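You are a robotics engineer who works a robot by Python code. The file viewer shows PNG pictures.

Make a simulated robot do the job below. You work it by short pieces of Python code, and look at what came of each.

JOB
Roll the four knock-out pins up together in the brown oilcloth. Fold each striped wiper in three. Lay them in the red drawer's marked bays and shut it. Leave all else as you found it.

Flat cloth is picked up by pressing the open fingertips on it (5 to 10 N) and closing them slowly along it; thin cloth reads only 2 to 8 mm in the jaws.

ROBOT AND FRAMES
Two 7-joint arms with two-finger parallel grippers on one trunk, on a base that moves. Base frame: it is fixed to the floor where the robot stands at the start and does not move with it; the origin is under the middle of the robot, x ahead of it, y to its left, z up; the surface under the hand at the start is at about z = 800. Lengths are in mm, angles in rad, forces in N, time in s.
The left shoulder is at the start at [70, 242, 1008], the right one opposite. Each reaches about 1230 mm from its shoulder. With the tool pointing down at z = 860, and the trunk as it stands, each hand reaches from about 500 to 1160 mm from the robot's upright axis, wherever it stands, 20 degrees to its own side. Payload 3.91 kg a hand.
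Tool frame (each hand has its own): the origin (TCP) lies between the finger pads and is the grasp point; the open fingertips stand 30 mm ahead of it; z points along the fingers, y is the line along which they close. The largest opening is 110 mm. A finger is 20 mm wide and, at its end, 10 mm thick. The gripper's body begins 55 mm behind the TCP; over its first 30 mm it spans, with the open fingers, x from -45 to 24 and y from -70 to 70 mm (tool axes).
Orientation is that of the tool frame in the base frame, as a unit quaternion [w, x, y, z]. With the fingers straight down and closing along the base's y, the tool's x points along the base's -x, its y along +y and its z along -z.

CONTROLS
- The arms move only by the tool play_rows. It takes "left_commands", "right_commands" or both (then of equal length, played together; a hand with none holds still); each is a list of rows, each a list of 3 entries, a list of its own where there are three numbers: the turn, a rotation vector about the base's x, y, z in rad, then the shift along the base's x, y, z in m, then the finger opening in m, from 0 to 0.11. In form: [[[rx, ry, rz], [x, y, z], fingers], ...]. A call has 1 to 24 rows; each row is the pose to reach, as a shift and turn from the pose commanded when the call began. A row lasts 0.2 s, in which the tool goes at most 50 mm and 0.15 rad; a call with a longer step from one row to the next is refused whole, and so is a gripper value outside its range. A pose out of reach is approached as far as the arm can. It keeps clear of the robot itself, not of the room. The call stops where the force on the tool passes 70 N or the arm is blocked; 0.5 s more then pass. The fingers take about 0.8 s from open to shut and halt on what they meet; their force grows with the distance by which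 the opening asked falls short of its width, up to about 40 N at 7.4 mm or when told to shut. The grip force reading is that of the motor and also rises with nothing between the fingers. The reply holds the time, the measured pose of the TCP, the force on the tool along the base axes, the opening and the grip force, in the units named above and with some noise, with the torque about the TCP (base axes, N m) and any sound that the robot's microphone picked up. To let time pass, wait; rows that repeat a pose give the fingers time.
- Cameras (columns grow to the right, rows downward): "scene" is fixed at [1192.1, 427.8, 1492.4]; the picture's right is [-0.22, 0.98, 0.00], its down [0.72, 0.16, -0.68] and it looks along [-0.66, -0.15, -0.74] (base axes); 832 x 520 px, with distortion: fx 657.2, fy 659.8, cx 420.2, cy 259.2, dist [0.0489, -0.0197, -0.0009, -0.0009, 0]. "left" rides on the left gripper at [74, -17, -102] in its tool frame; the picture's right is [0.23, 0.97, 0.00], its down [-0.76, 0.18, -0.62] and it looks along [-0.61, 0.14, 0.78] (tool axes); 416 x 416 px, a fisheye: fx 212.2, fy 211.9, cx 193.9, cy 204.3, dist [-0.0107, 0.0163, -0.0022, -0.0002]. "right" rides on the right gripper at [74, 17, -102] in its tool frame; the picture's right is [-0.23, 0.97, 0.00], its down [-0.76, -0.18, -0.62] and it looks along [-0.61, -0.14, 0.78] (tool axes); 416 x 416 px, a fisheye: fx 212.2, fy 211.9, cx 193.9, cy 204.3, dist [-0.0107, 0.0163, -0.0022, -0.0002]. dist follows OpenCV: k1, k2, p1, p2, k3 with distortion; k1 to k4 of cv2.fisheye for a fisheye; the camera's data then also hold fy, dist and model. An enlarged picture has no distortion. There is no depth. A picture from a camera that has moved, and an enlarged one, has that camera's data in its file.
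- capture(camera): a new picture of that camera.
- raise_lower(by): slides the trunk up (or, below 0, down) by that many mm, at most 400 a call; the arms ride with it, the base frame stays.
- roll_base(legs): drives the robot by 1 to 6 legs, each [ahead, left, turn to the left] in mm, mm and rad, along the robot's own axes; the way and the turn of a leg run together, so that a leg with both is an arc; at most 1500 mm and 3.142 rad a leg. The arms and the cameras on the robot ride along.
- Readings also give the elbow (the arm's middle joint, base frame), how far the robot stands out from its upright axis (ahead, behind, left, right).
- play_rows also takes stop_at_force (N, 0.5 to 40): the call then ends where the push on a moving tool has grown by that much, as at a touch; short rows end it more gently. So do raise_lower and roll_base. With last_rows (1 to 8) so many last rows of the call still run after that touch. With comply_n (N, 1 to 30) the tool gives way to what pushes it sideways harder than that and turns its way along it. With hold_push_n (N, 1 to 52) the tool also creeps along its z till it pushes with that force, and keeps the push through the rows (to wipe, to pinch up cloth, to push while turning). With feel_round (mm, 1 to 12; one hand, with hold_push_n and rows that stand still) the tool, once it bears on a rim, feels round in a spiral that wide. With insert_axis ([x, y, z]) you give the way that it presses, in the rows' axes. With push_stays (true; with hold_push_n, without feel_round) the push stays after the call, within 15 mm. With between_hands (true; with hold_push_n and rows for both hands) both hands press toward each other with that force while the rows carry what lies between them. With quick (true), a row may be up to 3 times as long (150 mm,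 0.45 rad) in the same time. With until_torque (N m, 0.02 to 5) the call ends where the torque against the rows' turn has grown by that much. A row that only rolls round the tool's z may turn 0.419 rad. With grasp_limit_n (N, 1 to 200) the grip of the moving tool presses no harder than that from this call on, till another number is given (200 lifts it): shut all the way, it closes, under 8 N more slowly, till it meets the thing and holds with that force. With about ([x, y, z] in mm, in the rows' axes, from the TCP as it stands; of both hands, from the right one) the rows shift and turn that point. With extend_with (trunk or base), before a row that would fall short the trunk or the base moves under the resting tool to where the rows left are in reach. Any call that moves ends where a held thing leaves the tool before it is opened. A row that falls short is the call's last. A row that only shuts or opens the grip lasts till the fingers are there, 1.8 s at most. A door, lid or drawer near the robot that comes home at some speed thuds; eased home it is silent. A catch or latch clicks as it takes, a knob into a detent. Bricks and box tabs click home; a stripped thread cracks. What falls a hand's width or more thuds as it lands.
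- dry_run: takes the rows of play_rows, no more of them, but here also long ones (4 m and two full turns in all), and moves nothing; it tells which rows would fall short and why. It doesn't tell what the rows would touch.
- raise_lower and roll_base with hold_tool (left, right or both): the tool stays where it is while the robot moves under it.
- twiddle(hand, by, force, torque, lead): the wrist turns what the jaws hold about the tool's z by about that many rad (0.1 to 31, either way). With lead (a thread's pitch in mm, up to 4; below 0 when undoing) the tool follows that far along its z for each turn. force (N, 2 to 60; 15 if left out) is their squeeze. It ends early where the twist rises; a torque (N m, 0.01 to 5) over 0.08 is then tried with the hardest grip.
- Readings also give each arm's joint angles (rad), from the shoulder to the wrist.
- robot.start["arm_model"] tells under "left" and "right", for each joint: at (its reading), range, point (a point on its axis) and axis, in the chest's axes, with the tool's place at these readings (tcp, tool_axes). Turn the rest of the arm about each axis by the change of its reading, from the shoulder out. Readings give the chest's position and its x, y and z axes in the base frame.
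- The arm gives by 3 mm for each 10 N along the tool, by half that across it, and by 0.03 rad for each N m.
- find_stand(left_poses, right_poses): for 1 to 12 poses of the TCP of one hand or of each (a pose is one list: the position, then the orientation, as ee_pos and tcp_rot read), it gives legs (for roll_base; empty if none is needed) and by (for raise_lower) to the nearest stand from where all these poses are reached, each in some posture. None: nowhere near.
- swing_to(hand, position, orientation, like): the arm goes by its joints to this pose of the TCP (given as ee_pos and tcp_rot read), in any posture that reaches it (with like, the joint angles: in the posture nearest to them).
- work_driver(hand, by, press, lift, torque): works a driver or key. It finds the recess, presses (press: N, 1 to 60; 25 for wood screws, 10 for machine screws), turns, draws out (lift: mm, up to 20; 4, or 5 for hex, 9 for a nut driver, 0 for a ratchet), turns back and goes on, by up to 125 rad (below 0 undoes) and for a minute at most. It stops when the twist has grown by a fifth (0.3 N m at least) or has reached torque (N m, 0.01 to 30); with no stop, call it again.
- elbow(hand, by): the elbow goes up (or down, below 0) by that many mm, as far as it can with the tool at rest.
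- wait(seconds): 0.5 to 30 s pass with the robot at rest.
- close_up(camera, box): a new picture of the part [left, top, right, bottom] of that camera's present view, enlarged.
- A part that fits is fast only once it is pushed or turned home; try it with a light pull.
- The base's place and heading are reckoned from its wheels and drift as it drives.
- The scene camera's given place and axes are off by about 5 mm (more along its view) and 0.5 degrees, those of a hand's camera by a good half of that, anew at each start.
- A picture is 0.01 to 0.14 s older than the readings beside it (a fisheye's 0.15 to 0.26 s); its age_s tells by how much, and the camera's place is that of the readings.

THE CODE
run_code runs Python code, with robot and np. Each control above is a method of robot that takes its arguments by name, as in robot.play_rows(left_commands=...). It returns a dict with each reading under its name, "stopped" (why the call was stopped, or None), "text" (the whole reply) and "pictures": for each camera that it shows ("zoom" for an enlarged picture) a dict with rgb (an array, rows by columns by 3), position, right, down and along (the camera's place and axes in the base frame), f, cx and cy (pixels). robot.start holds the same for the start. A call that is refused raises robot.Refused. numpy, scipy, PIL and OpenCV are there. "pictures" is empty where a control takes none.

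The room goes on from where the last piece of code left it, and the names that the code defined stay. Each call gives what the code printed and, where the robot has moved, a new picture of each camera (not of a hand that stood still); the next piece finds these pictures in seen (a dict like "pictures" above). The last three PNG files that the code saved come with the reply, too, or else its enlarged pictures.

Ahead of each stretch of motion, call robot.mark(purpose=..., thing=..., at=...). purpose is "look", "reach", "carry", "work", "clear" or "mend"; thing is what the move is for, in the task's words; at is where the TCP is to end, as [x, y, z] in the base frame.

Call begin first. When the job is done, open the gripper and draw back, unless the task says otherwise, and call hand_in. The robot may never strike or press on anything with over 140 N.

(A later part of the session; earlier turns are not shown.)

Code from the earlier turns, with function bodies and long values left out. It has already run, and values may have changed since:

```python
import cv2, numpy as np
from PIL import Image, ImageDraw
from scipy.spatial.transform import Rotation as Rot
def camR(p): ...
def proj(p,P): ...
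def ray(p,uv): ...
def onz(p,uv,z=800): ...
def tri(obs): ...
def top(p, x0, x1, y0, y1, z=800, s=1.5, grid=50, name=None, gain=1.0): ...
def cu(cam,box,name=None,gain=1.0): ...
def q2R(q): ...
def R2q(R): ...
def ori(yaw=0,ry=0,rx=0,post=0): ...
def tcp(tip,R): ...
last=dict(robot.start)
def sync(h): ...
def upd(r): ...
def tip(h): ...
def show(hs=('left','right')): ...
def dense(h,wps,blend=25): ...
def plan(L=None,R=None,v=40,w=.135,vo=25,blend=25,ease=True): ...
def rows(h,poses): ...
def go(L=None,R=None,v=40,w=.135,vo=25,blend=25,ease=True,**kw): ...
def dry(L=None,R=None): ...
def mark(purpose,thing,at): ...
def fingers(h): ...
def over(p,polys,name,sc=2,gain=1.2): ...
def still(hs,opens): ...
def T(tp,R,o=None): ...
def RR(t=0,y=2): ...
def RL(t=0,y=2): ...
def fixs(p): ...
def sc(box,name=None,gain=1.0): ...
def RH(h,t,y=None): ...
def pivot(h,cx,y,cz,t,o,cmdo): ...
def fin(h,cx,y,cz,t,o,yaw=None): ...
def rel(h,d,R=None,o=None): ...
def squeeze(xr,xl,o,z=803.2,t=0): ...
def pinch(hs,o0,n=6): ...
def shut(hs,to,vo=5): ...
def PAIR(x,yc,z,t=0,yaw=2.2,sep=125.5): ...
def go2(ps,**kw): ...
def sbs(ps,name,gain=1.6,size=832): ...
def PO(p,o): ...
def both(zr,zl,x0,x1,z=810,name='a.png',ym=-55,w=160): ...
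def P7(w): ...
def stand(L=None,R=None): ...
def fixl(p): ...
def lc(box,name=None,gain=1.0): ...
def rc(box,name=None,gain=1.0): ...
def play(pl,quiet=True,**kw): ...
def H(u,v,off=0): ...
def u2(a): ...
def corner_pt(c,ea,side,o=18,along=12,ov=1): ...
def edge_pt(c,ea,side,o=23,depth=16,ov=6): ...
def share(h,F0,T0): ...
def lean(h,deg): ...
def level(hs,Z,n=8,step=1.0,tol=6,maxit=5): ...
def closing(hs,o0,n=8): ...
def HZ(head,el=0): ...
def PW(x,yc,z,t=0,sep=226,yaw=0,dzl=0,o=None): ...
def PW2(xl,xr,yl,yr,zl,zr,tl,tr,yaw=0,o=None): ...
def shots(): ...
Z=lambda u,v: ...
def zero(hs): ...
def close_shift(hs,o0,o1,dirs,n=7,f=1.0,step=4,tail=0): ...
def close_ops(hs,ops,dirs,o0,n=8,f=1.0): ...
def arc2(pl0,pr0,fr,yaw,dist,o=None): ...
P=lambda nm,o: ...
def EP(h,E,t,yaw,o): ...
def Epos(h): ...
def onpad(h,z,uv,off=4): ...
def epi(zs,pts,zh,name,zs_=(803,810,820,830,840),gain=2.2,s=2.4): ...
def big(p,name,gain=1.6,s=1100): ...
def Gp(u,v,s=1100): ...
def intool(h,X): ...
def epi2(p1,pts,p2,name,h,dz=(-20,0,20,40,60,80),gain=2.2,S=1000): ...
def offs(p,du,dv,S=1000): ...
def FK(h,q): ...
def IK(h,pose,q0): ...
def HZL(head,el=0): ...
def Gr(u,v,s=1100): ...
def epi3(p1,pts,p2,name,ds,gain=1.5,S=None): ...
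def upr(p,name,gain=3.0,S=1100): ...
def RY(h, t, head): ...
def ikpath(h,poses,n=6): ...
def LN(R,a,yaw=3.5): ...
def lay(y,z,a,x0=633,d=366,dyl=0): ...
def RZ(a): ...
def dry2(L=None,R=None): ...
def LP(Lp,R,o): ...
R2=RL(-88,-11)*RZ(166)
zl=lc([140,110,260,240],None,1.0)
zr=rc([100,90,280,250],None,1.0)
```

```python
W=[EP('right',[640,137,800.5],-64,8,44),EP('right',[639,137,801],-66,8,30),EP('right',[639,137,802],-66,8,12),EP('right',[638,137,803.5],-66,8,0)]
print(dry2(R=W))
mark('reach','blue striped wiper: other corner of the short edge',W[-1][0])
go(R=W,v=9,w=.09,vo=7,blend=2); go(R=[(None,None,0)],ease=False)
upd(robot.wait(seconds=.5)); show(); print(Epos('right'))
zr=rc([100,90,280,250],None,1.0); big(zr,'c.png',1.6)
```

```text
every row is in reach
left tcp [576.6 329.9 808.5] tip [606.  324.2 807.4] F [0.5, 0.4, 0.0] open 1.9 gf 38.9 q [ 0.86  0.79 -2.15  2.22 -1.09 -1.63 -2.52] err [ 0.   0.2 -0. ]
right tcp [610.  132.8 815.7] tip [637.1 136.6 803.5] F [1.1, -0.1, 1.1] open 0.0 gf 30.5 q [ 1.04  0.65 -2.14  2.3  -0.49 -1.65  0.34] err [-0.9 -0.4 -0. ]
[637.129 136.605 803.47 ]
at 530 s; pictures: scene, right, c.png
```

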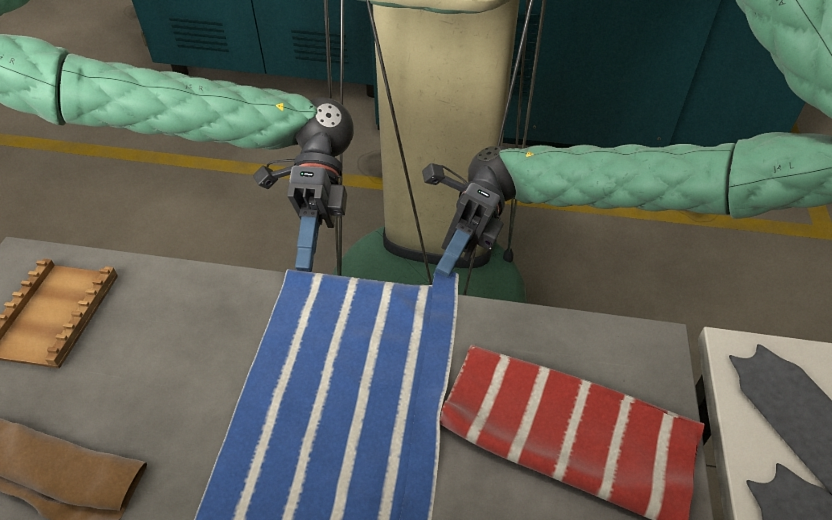

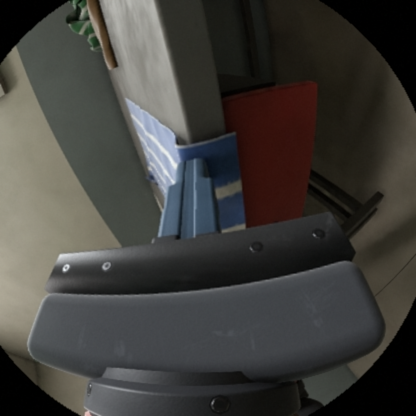

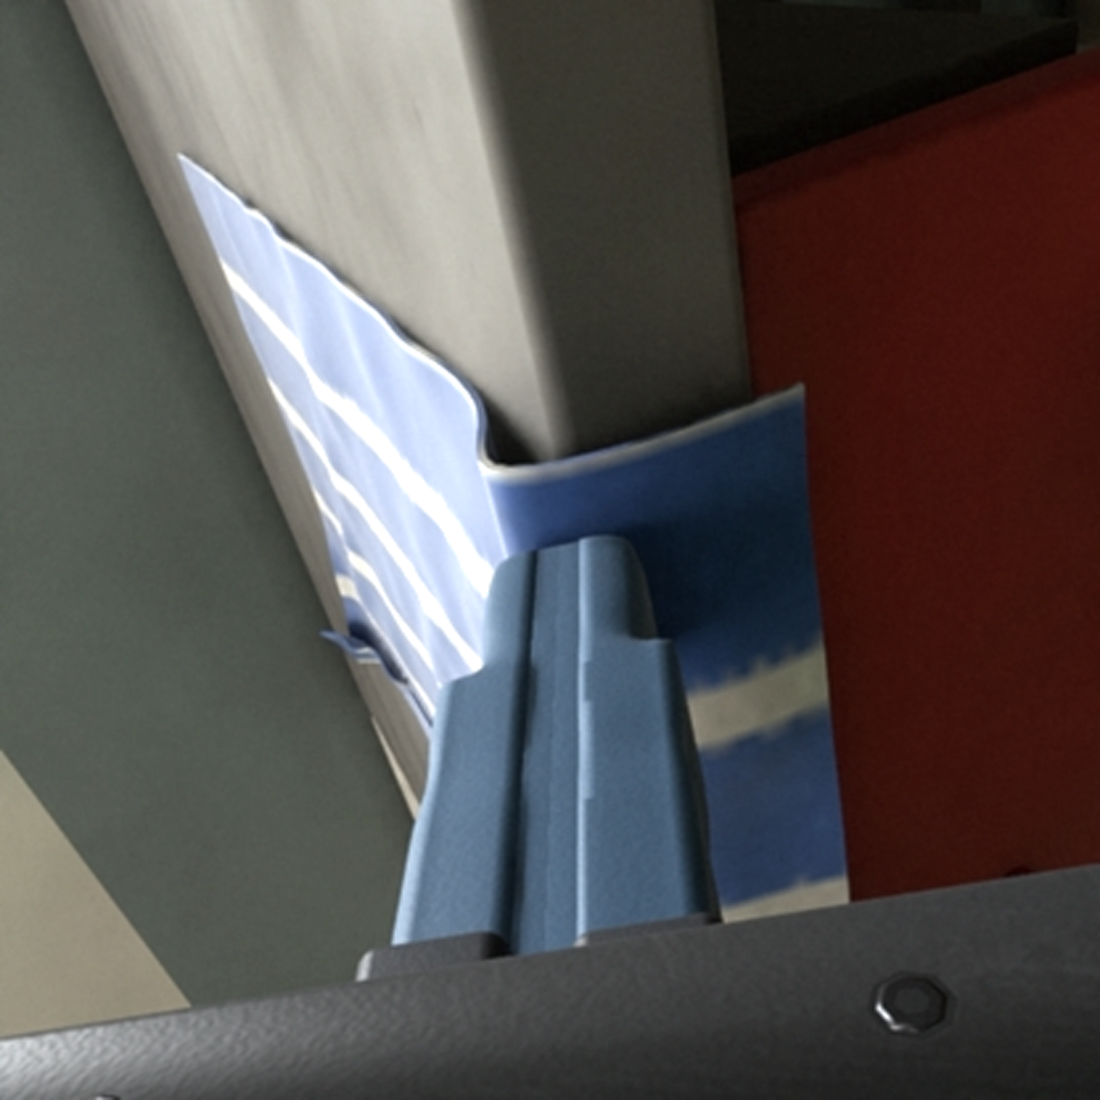

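```python
d=ray(zr,Gp(802,385))[0]; o=np.array(zr['position']); print([np.round(o+d*(y-o[1])/d[1],1) for y in (110,113,116)])
d=ray(zr,Gp(822,662))[0]; print([np.round(o+d*(y-o[1])/d[1],1) for y in (153,157)])
```

```text
[array([624.6, 110. , 776. ]), array([629.5, 113. , 772.8]), array([634.4, 116. , 769.7])]
[array([623.3, 153. , 774.7]), array([627.1, 157. , 772.1])]
at 530 s; pictures: none, as the robot has not moved
```

```python
mark('mend','blue striped wiper: shorten the overhang at its corner',EP('right',[673,139,807],-45,8,0)[0])
W=[EP('right',[636,137,818],-55,8,0),EP('right',[656,138,816],-45,8,0),EP('right',[657,138,807],-45,8,0),EP('right',[676,139.5,807],-45,8,0),EP('right',[675,139.5,818],-45,8,0)]
go(R=W,v=[14,14,6,6,8],w=.12,blend=2)
show(['right'])
go(R=[EP('right',[640,138,826],-58,8,8),EP('right',[620,136,820],-66,8,28)],v=18,w=.12,vo=12,blend=10)
upd(robot.wait(seconds=.5)); show(['right']); print(Epos('right'))
zr=rc([100,90,280,250],None,1.0); big(zr,'c.png',1.6)
zs=sc([255,235,355,325],'a.png',1.6)
```

```text
right tcp [653.7 136.5 839.2] tip [674.7 139.4 818. ] F [0.8, -0.8, 0.3] open 0.0 gf 31.1 q [ 1.16  0.69 -2.    2.33  0.06 -1.48  0.23] err [-0.3 -0.  -0. ]
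right tcp [586.9 131.7 819.3] tip [614.  135.6 807. ] F [1.3, -0.1, 0.8] open 28.1 gf 0.1 q [ 1.    0.66 -2.13  2.33 -0.53 -1.68  0.31] err [-0.3  0.3 -0.1]
[619.693 136.361 819.869]
at 535 s; pictures: scene, right, c.png, a.png
```

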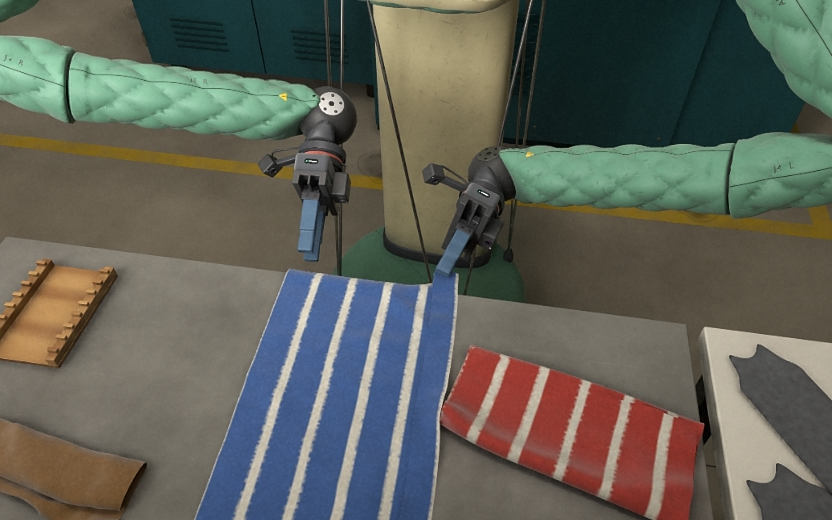

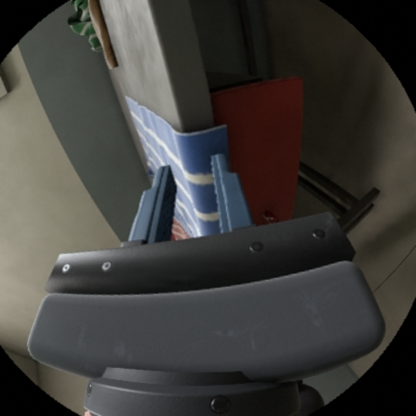

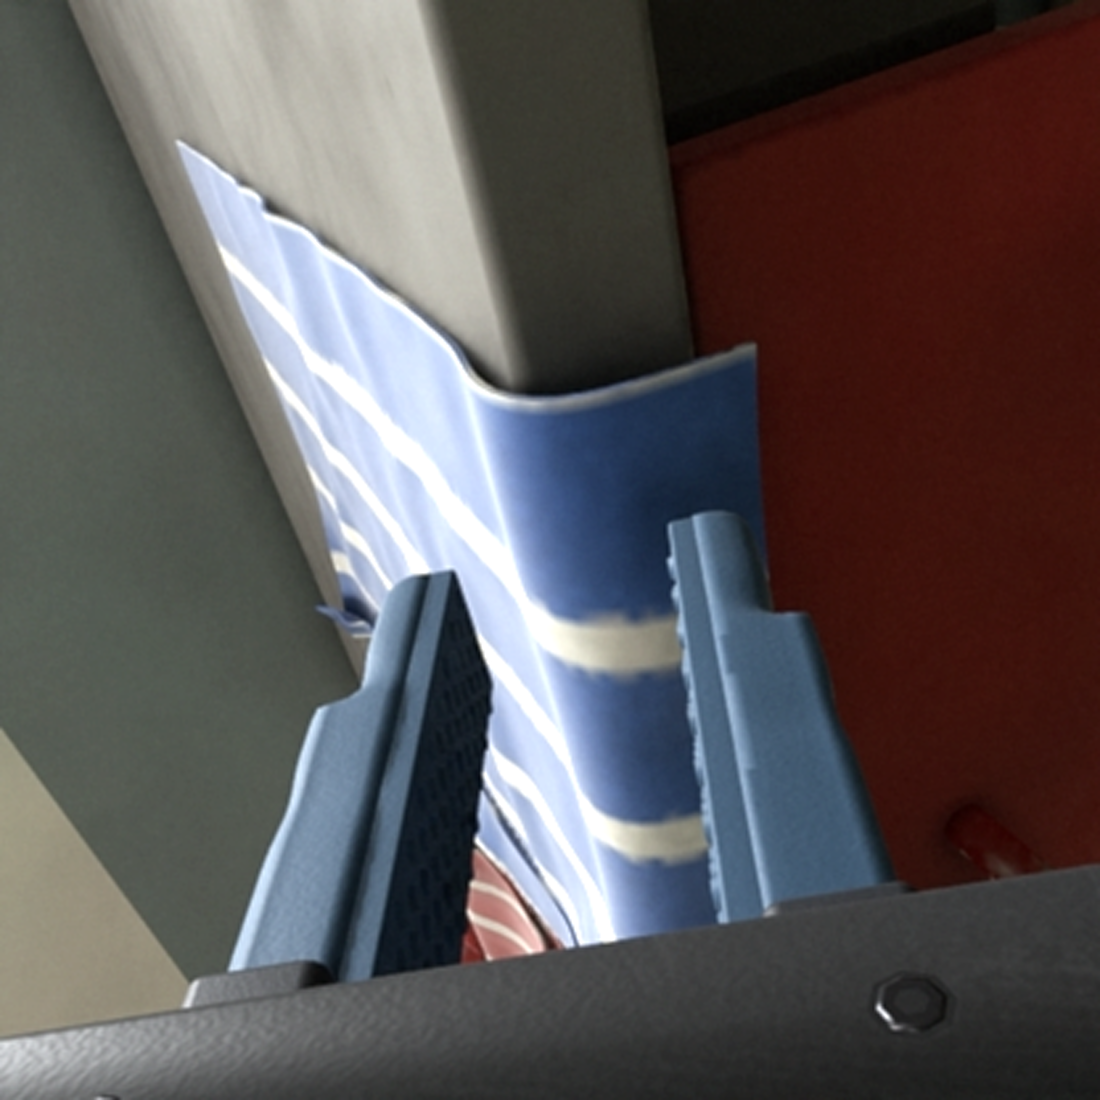

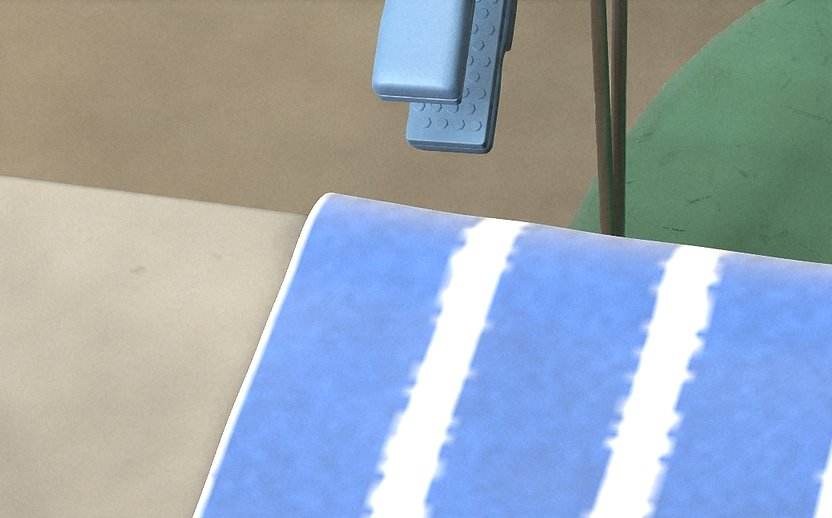

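```python
mark('mend','blue striped wiper: shorten the overhang at its corner',EP('right',[666,139,800],-45,8,68)[0])
W=[EP('right',[634,137,818],-55,8,50),EP('right',[647,138,809],-47,8,68),EP('right',[647,138,799.8],-47,8,68),EP('right',[666,139.3,799.8],-47,8,68),EP('right',[665,139.3,808],-47,8,68)]
go(R=W,v=[16,12,6,6,8],w=.12,vo=14,blend=2)
go(R=[EP('right',[648,138,810],-56,8,58),EP('right',[638,137,806],-66,8,48)],v=14,w=.1,vo=10,blend=5)
upd(robot.wait(seconds=.5)); show(['right']); print(Epos('right'))
zr=rc([100,90,280,250],None,1.0); big(zr,'c.png',1.6)
```

```text
right tcp [600.6 132.2 796.5] tip [627.7 136.1 784.2] F [1.5, -0.1, 0.8] open 47.0 gf 0.1 q [ 0.98  0.66 -2.12  2.27 -0.54 -1.64  0.33] err [-0.6  0.4  0.2]
[637.235 137.399 805.617]
at 540 s; pictures: scene, right, c.png
```

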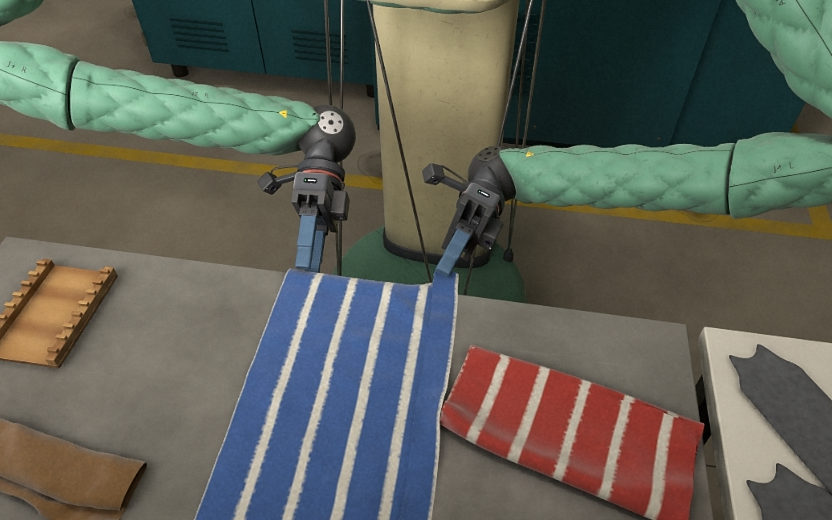

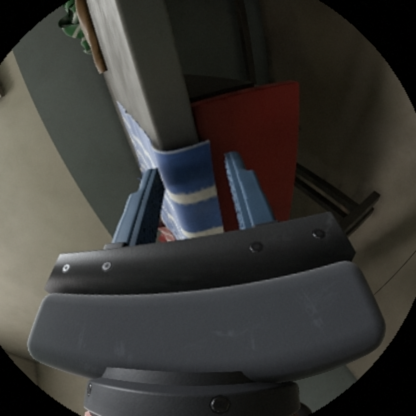

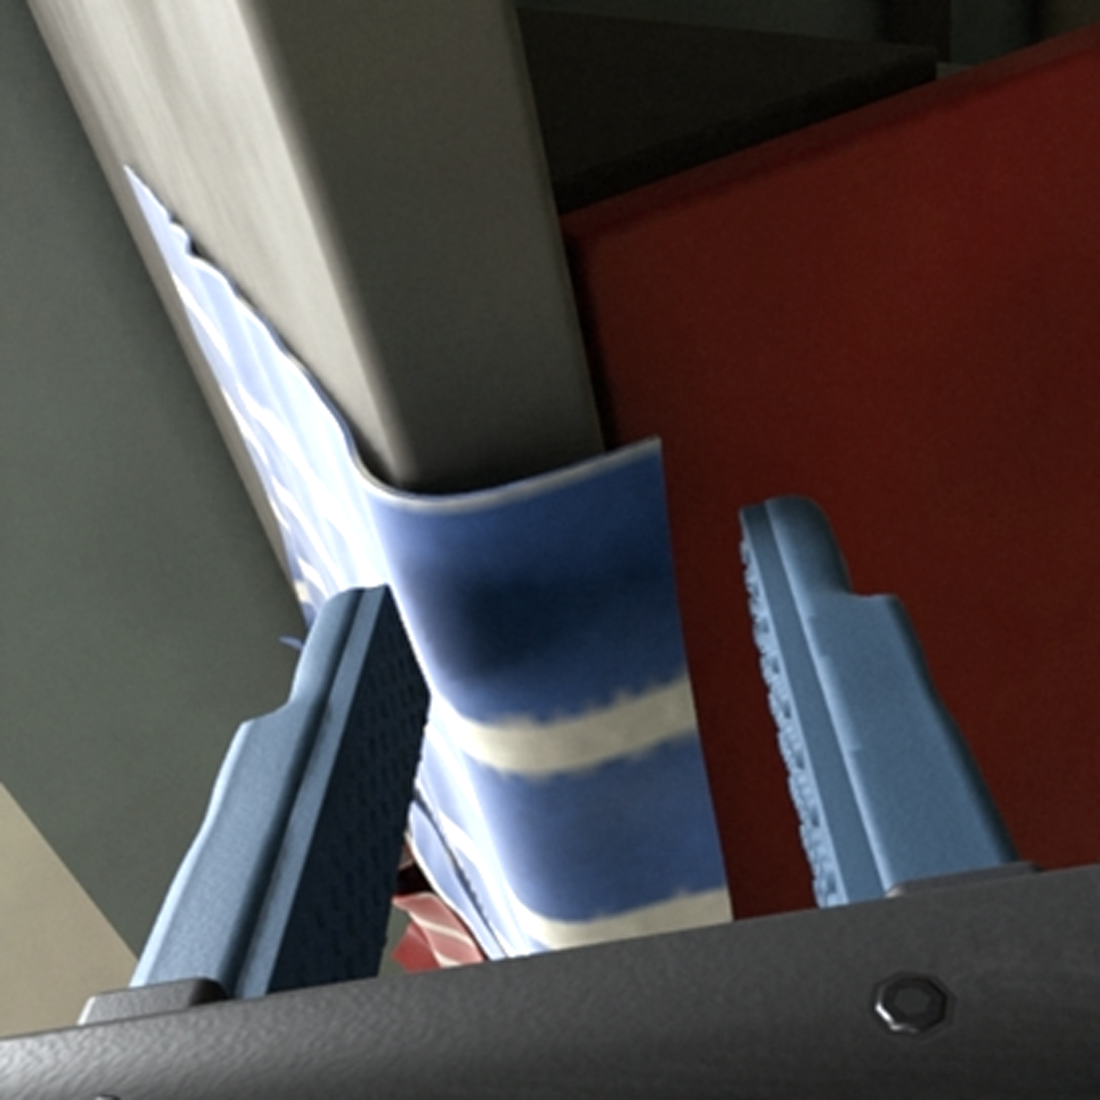

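```python
d=ray(zr,Gp(660,437))[0]; o=np.array(zr['position']); print([np.round(o+d*(y-o[1])/d[1],1) for y in (110,113,116)])
d=ray(zr,Gp(690,700))[0]; print([np.round(o+d*(y-o[1])/d[1],1) for y in (155,159)])
Rr=q2R(last['right_tcp_rot'])
for sx in (10,-10):
    X=tip('right')+Rr.apply([sx,23.5,0]); print('lower pad corner',X.round(1),((proj(zr,X)+.5)*1100/416).round())
def RP(Lp,t,yaw,o): R=RR(t,yaw); return T(np.array(Lp,float)-R.apply([0,o/2,0]),R,o)   # right: lower pad tip at Lp
for yaw in (8,14,20):
    W=[RP([626,136,760],-80,yaw,50),RP([636,136,762],-90,yaw,50),RP([620,135,795],-88,yaw,20)]
    print(yaw,dry2(R=W)[:120]); 
ikpath('right',W)
```

```text
[array([617.2, 110. , 774.8]), array([622.1, 113. , 772.5]), array([627. , 116. , 770.2])]
[array([620.6, 155. , 774. ]), array([624.5, 159. , 772.2])]
lower pad corner [619.5 124.9 762.7] [[746. 500.]]
lower pad corner [616.7 144.7 762.8] [[766. 630.]]
8 every row is in reach
14 every row is in reach
20 every row is in reach
[ 1.02  0.68 -2.25  2.19 -0.89 -1.5   0.41] elbow [ 562. -359. 1055.] err 0.0
[ 0.99  0.66 -2.26  2.11 -1.07 -1.57  0.47] elbow [ 559. -351. 1041.] err 0.0
[ 1.    0.68 -2.27  2.18 -1.04 -1.58  0.42] elbow [ 557. -358. 1047.] err 0.0
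at 540 s; pictures: scene
```

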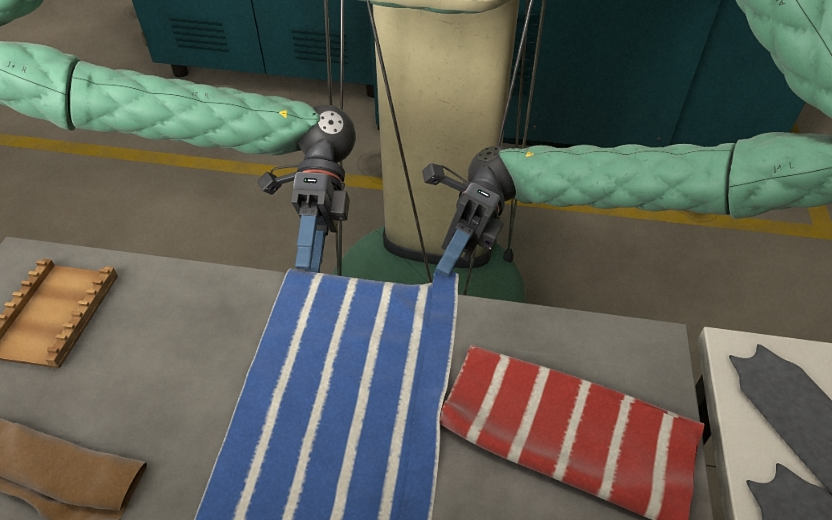

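```python
W=[RP([623,136,759],-79,8,50),RP([635,137,761],-90,8,50),RP([634.5,137,770],-90,8,44),RP([628,136.5,783],-90,8,36),RP([622,136,793],-88,8,28),RP([624,136,799],-86,8,22)]
mark('reach','blue striped wiper: other corner of the short edge',W[-1][0])
go(R=W,v=[10,10,7,7,7,7],w=.1,vo=8,blend=3)
upd(robot.wait(seconds=.5)); show(['right'])
zr=rc([100,90,280,250],None,1.0); big(zr,'c.png',1.6)
zs=sc([255,235,355,325],'a.png',1.6)
```

```text
right tcp [594.2 132.  811.7] tip [623.8 136.2 809.7] F [1.7, -0.4, 1.4] open 21.8 gf 0.1 q [ 0.81  0.68 -2.04  2.2  -0.99 -1.67  0.27] err [-0.9  0.1 -0.4]
at 542 s; pictures: scene, right, c.png, a.png
```

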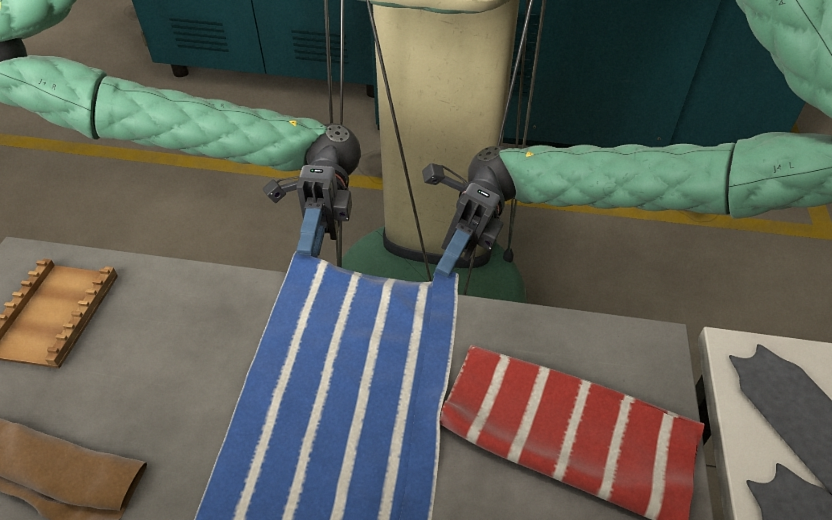

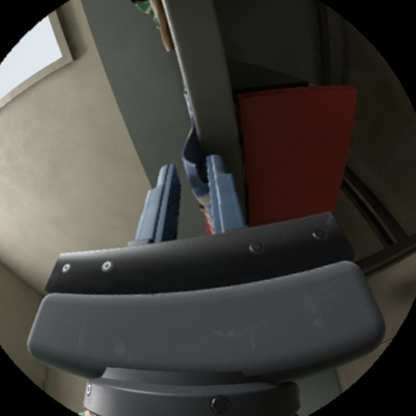

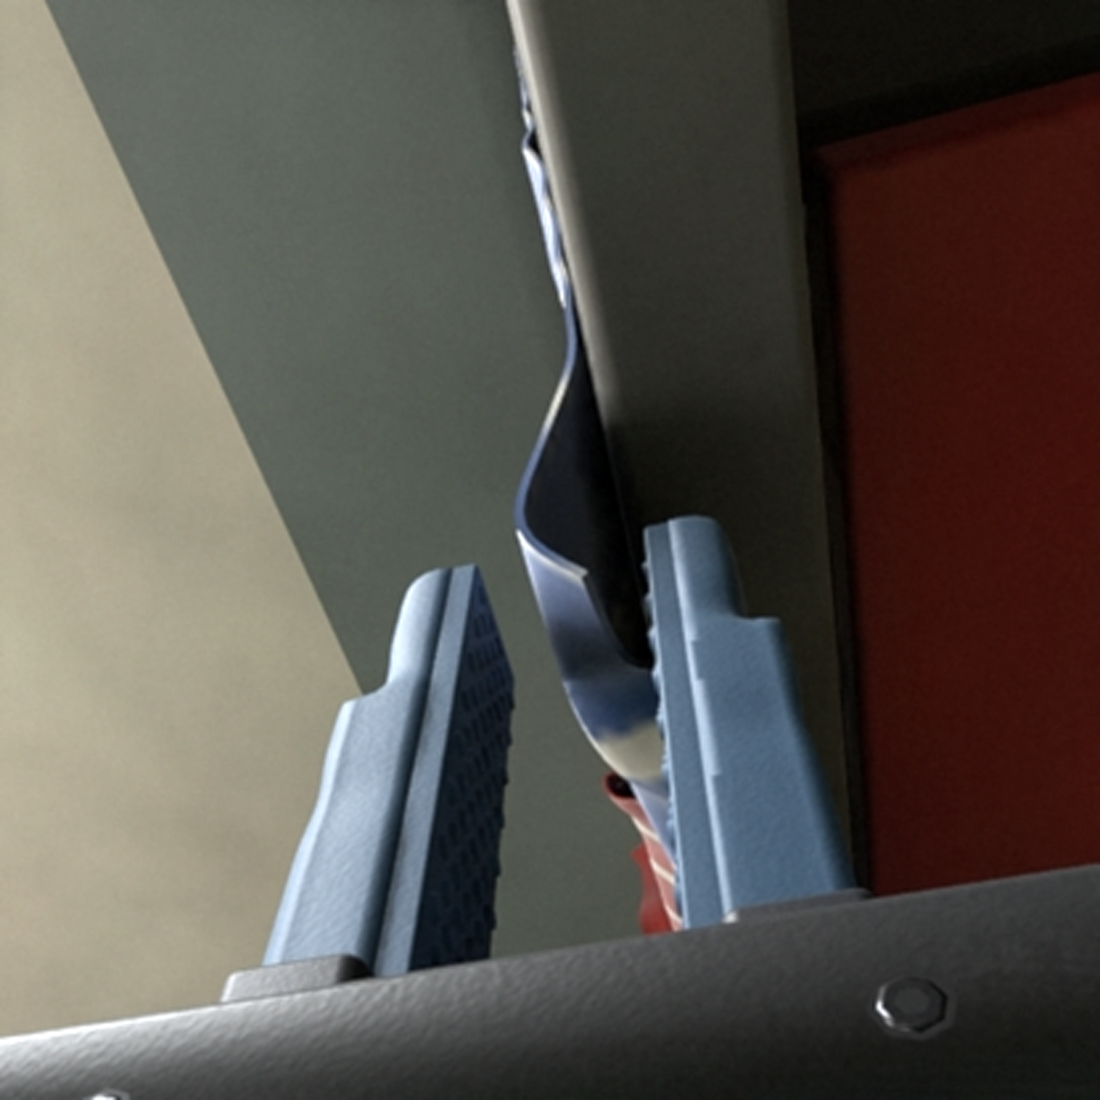

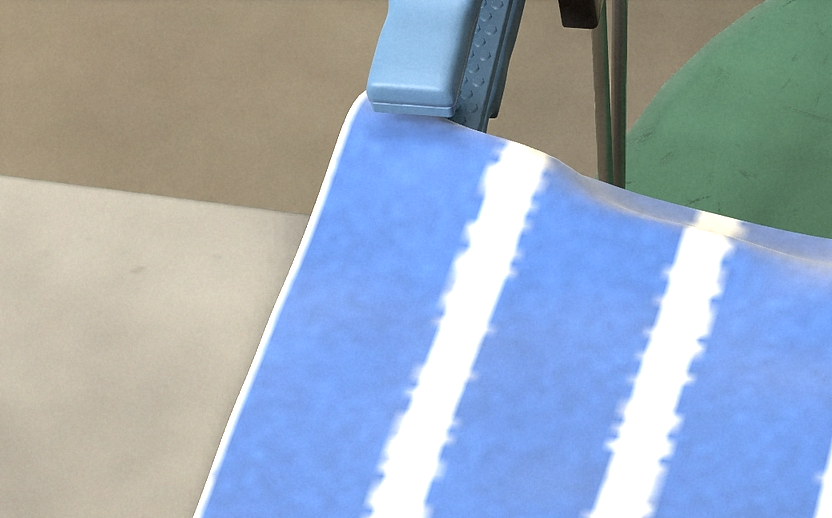

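```python
W=[RP([619,134,800],-88,8,18),RP([619,134,802],-88,8,9),RP([620,134,804],-88,8,0)]
go(R=W,v=4,vo=4.5,blend=1,ease=False); go(R=[(None,None,0)],ease=False)
upd(robot.wait(seconds=.5)); show(['right'])
zr=rc([130,110,250,230],None,1.0); big(zr,'c.png',2)
zs=sc([255,215,475,335],'a.png',1.6)
```

```text
right tcp [589.5 129.7 805.3] tip [619.2 133.9 804.3] F [1.6, -0.4, 1.3] open 1.9 gf 39.7 q [ 0.8   0.68 -2.05  2.18 -1.03 -1.69  0.3 ] err [-0.8 -0.1  0.3]
at 545 s; pictures: scene, right, c.png, a.png
```

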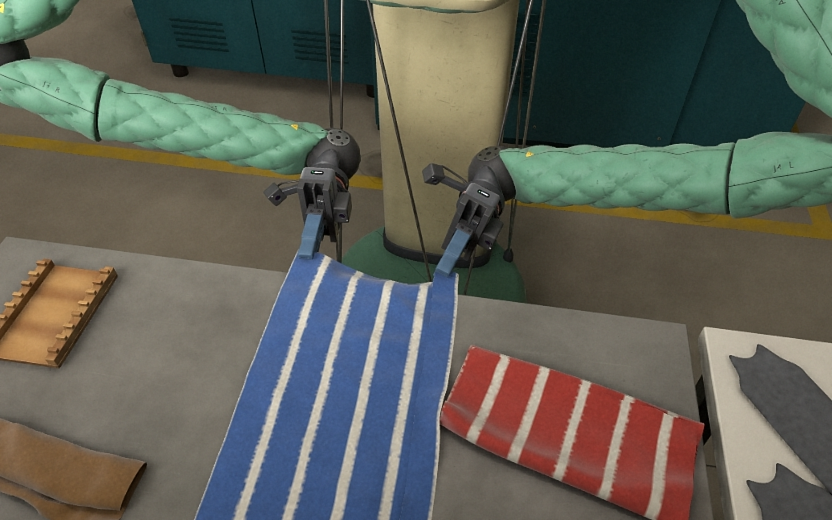

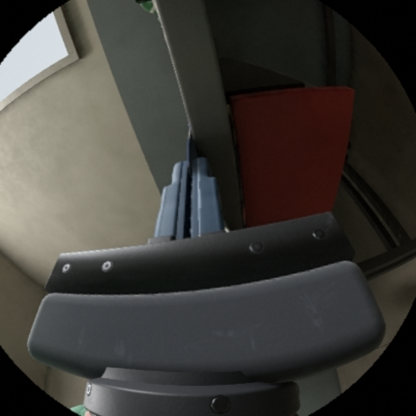

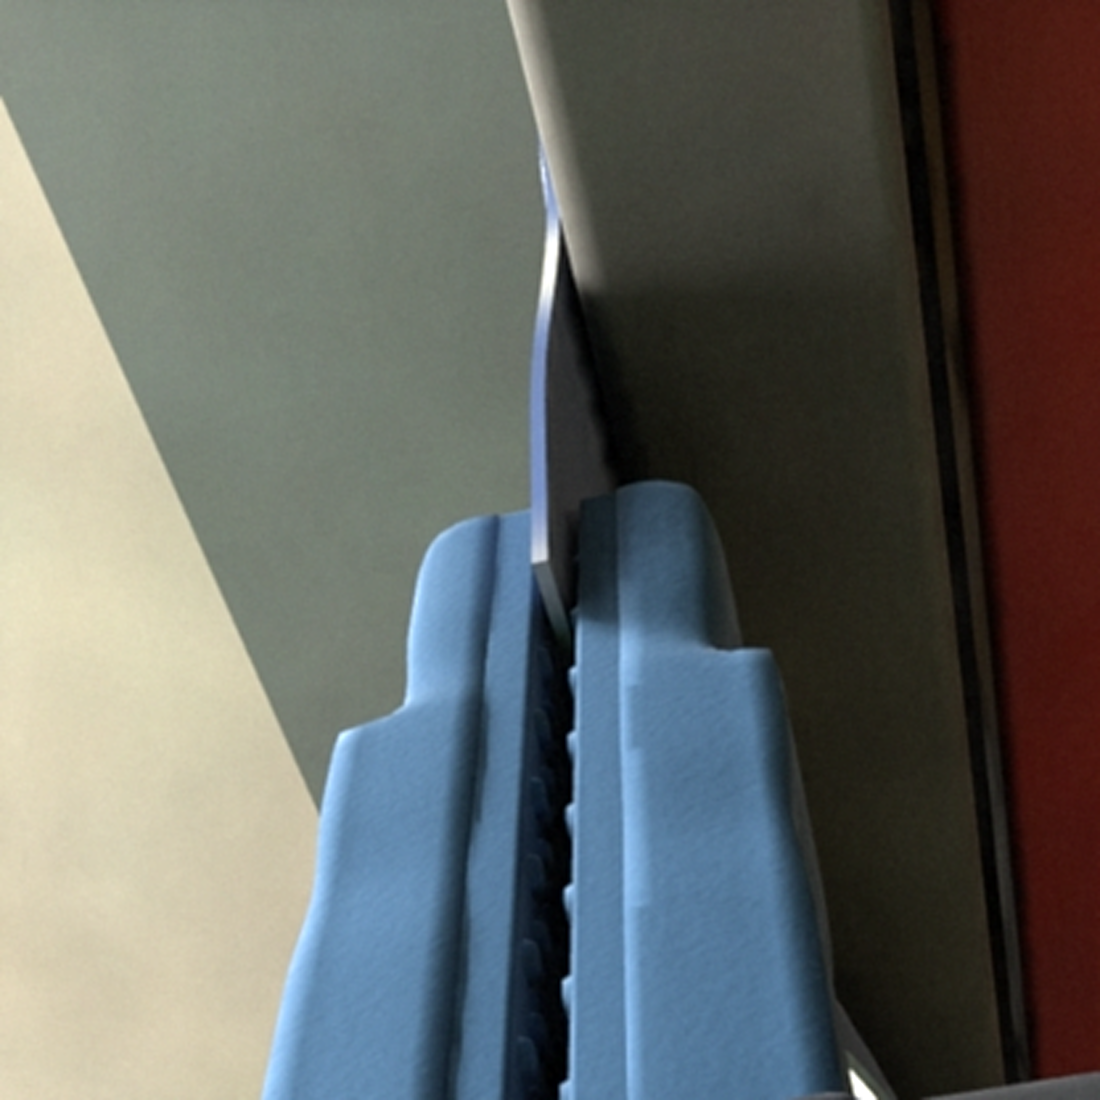

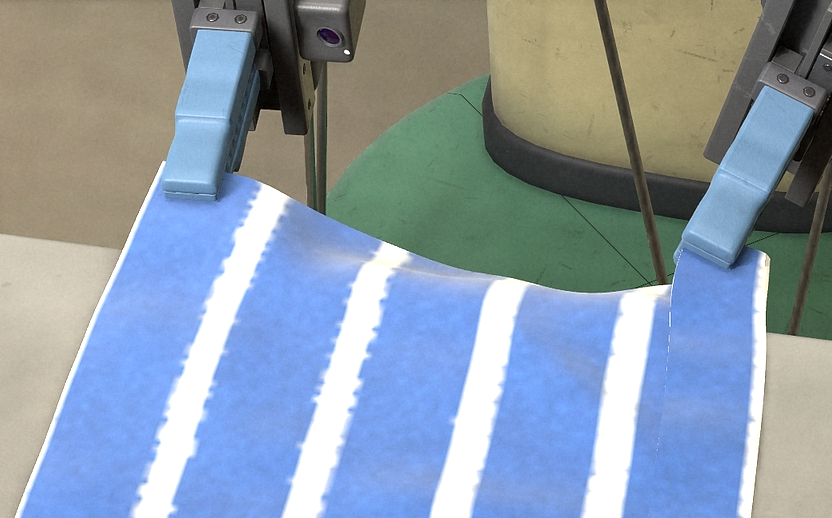

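```python
def RYt(a): return Rot.from_rotvec([0,np.radians(a),0])
print(np.round((RL(0,0)*RYt(10)).apply([0,0,1]),2))   # want fingers pointing outward (+y)
WL=[T([618,328,830],RL(-78,-9)*RZ(140),0),T([648,338,858],RL(-62,-4)*RZ(100),0),T([690,350,905],RL(-40,0)*RZ(50)*RYt(4),0),T([715,345,980],RL(-18,3.5)*RZ(8)*RYt(8),0),T([720,325,1100],RL(-3,3.5)*RYt(8),0),T([715,315,1250],RL(0,3.5)*RYt(8),0)]
WR=[T([636,132,824],RR(-78,8),0),T([668,126,850],RR(-62,7),0),T([708,120,897],RR(-40,5),0),T([731,108,972],RR(-18,3.5),0),T([735,87,1092],RR(-3,3.5),0),T([730,77,1242],RR(0,3.5),0)]
for a,b in zip(WL,WR): print(np.round(np.linalg.norm((a[0]+30*a[1].apply([0,0,1]))-(b[0]+30*b[1].apply([0,0,1])))))
ikpath('left',WL); ikpath('right',WR); print(dry2(WL,WR))
```

```text
[-0.    0.17 -0.98]
197.0
213.0
231.0
238.0
239.0
239.0
[ 0.85  0.85 -2.03  2.32 -0.87 -1.54 -2.16] elbow [ 473.  828. 1045.] err 0.0
[ 0.8   0.9  -1.75  2.42 -0.43 -1.49 -1.65] elbow [ 454.  844. 1050.] err 0.0
[ 0.72  0.87 -1.32  2.43  0.16 -1.62 -1.04] elbow [ 453.  832. 1032.] err 0.0
[ 0.8   0.7  -1.02  2.32  0.76 -2.01 -0.4 ] elbow [ 523.  767. 1022.] err 0.0
[ 1.22  0.69 -1.16  2.21  1.39 -2.01 -0.09] elbow [ 613.  763. 1173.] err 0.0
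[ 1.55  0.68 -1.21  2.14  1.75 -2.01 -0.03] elbow [ 640.  755. 1315.] err 0.0
[ 0.86  0.71 -2.    2.26 -0.79 -1.62  0.24] elbow [ 517. -369. 1012.] err 0.0
[ 0.96  0.75 -1.89  2.35 -0.35 -1.55  0.16] elbow [ 537. -384. 1054.] err 0.0
[ 1.11  0.77 -1.7   2.36  0.32 -1.51  0.03] elbow [ 571. -390. 1118.] err 0.0
[ 1.26  0.77 -1.52  2.28  0.98 -1.55 -0.13] elbow [ 595. -392. 1182.] err 0.0
[ 1.41  0.78 -1.37  2.2   1.47 -1.7  -0.23] elbow [ 606. -396. 1246.] err 0.0
[ 1.58  0.76 -1.25  2.14  1.76 -1.84 -0.22] elbow [ 616. -389. 1320.] err 0.0
every row is in reach
at 545 s; pictures: scene
```

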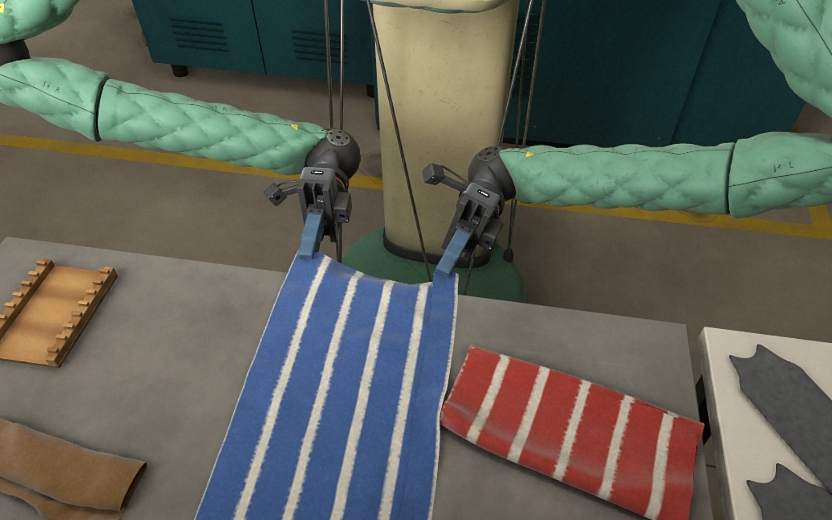

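```python
WL=[T([618,327,830],RL(-78,-9)*RZ(140),0),T([648,335,858],RL(-62,-4)*RZ(100),0),T([690,346,905],RL(-40,0)*RZ(50)*RYt(2),0),T([715,342,980],RL(-20,3.5)*RZ(8)*RYt(4),0),T([722,323,1100],RL(-6,3.5)*RYt(4),0),T([715,313,1250],RL(-3,3.5)*RYt(4),0)]
WR=[T([636,132,824],RR(-78,8),0),T([668,126,850],RR(-62,7),0),T([708,120,897],RR(-40,5),0),T([731,108,972],RR(-20,3.5),0),T([737,87,1092],RR(-6,3.5),0),T([730,77,1242],RR(-3,3.5),0)]
mark('carry','blue striped wiper: lift it by the short edge',WL[-1][0])
go(L=WL,R=WR,v=28,w=.125,blend=20)
upd(robot.wait(seconds=1.5)); show(); print(last['left_elbow'])
s,l,r=shots()
Image.fromarray(cv2.resize(s['rgb'],None,fx=1.8,fy=1.8,interpolation=cv2.INTER_CUBIC)).save('a.png'); sbs([l,r],'b.png')
```

```text
left tcp [ 712.8  311.3 1280.8] tip [ 714.1  313.4 1250.9] F [0.4, 0.9, 0.2] open 1.9 gf 38.8 q [ 1.78  0.75 -1.43  2.2   1.8  -1.77 -0.04] err [-0.8  0.5  0.9]
right tcp [ 727.4   76.7 1272.5] tip [ 729.    76.7 1242.5] F [-0.5, -0.5, -0.4] open 1.9 gf 40.0 q [ 1.66  0.79 -1.31  2.19  1.74 -1.78 -0.21] err [-1.  -0.2  0.5]
[609.0, 786.0, 1398.0]
at 555 s; pictures: scene, right, left, a.png, b.png
```

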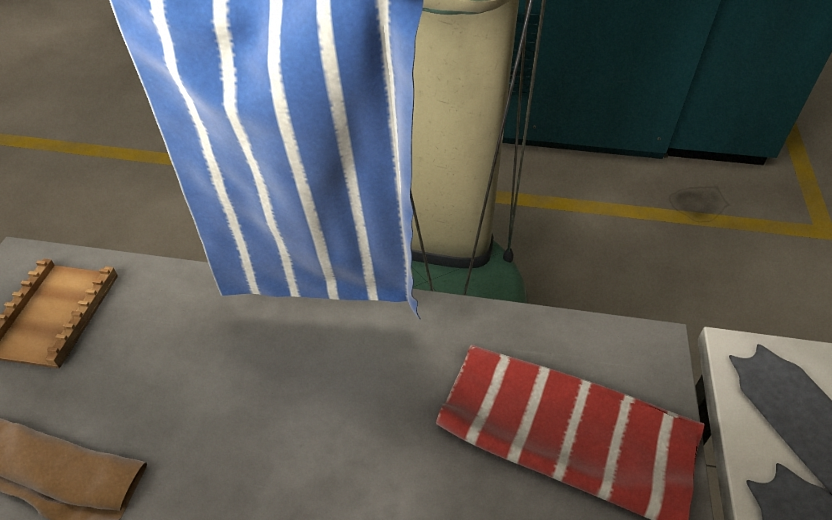

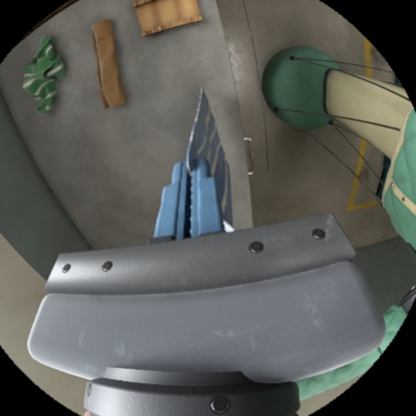

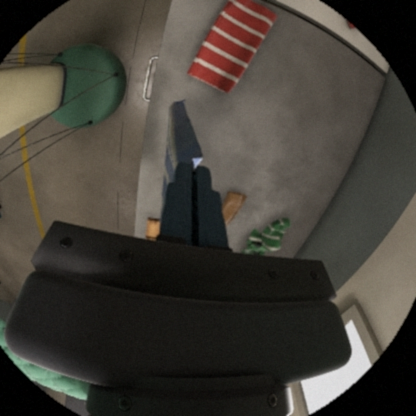

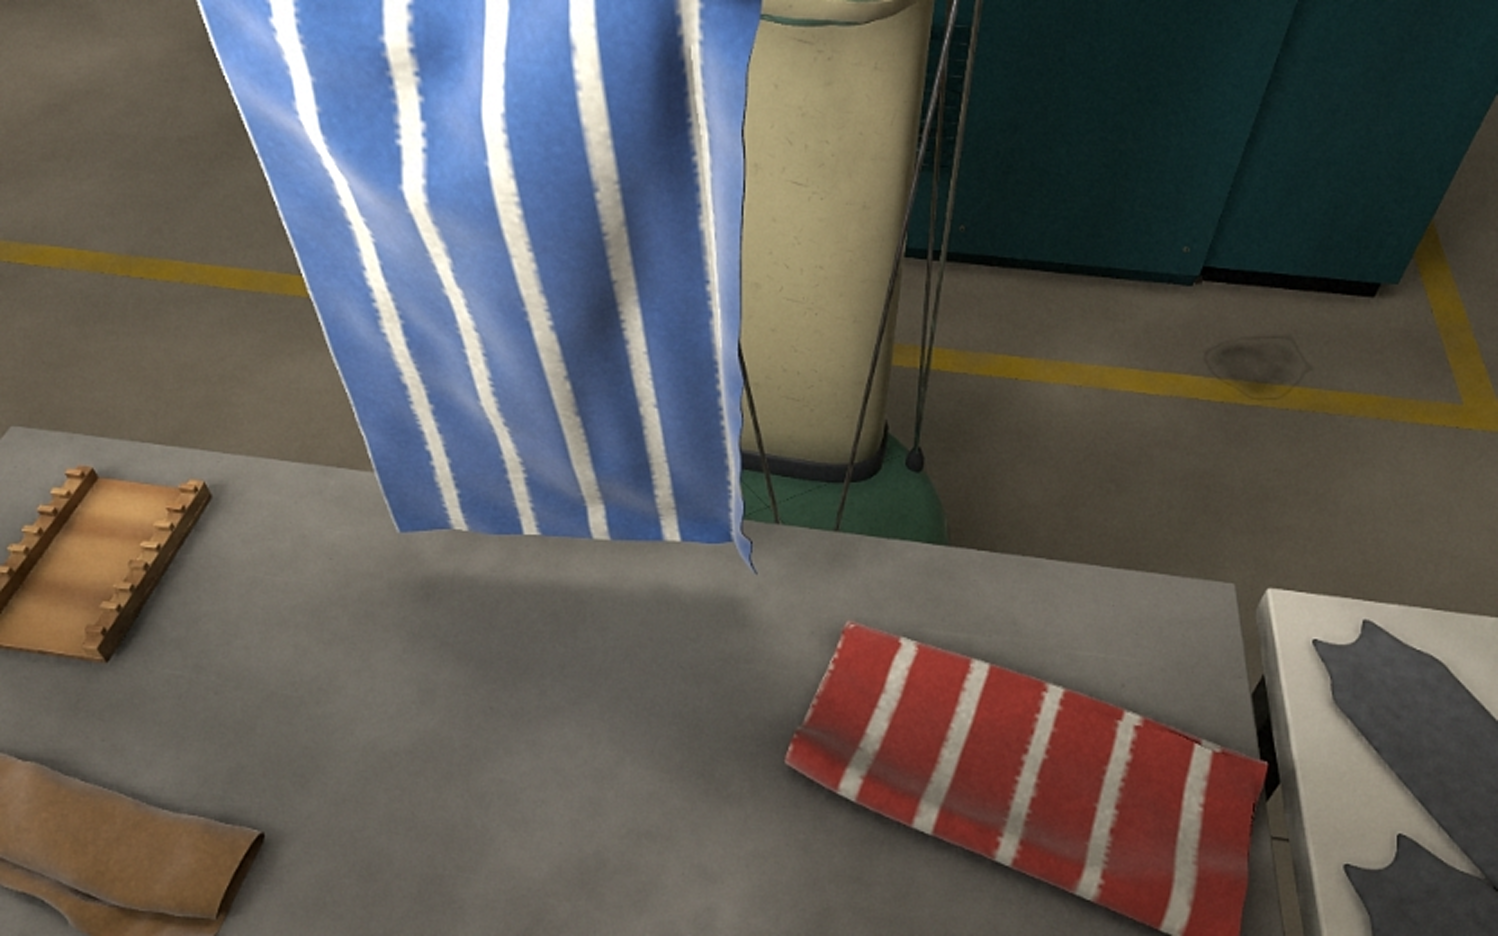

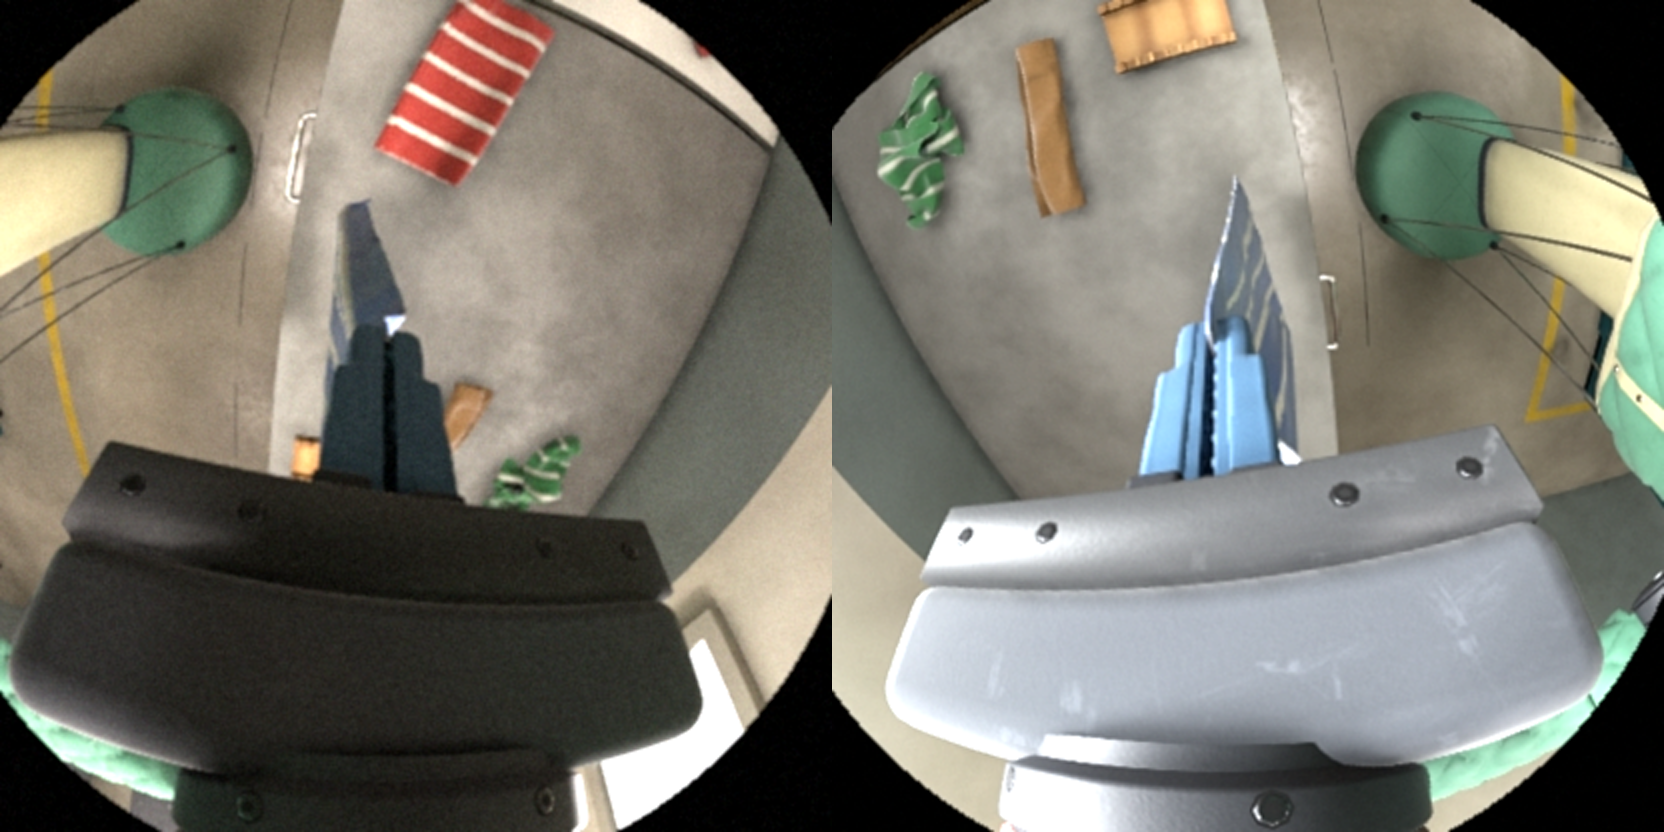

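```python
upd(robot.wait(seconds=2.5))
zs=sc([300,0,500,340],'a.png',1.4)
zl=lc([145,85,225,185],None,1.0); big(zl,'b.png',3)
```

```text
at 558 s; pictures: scene, a.png, b.png
```

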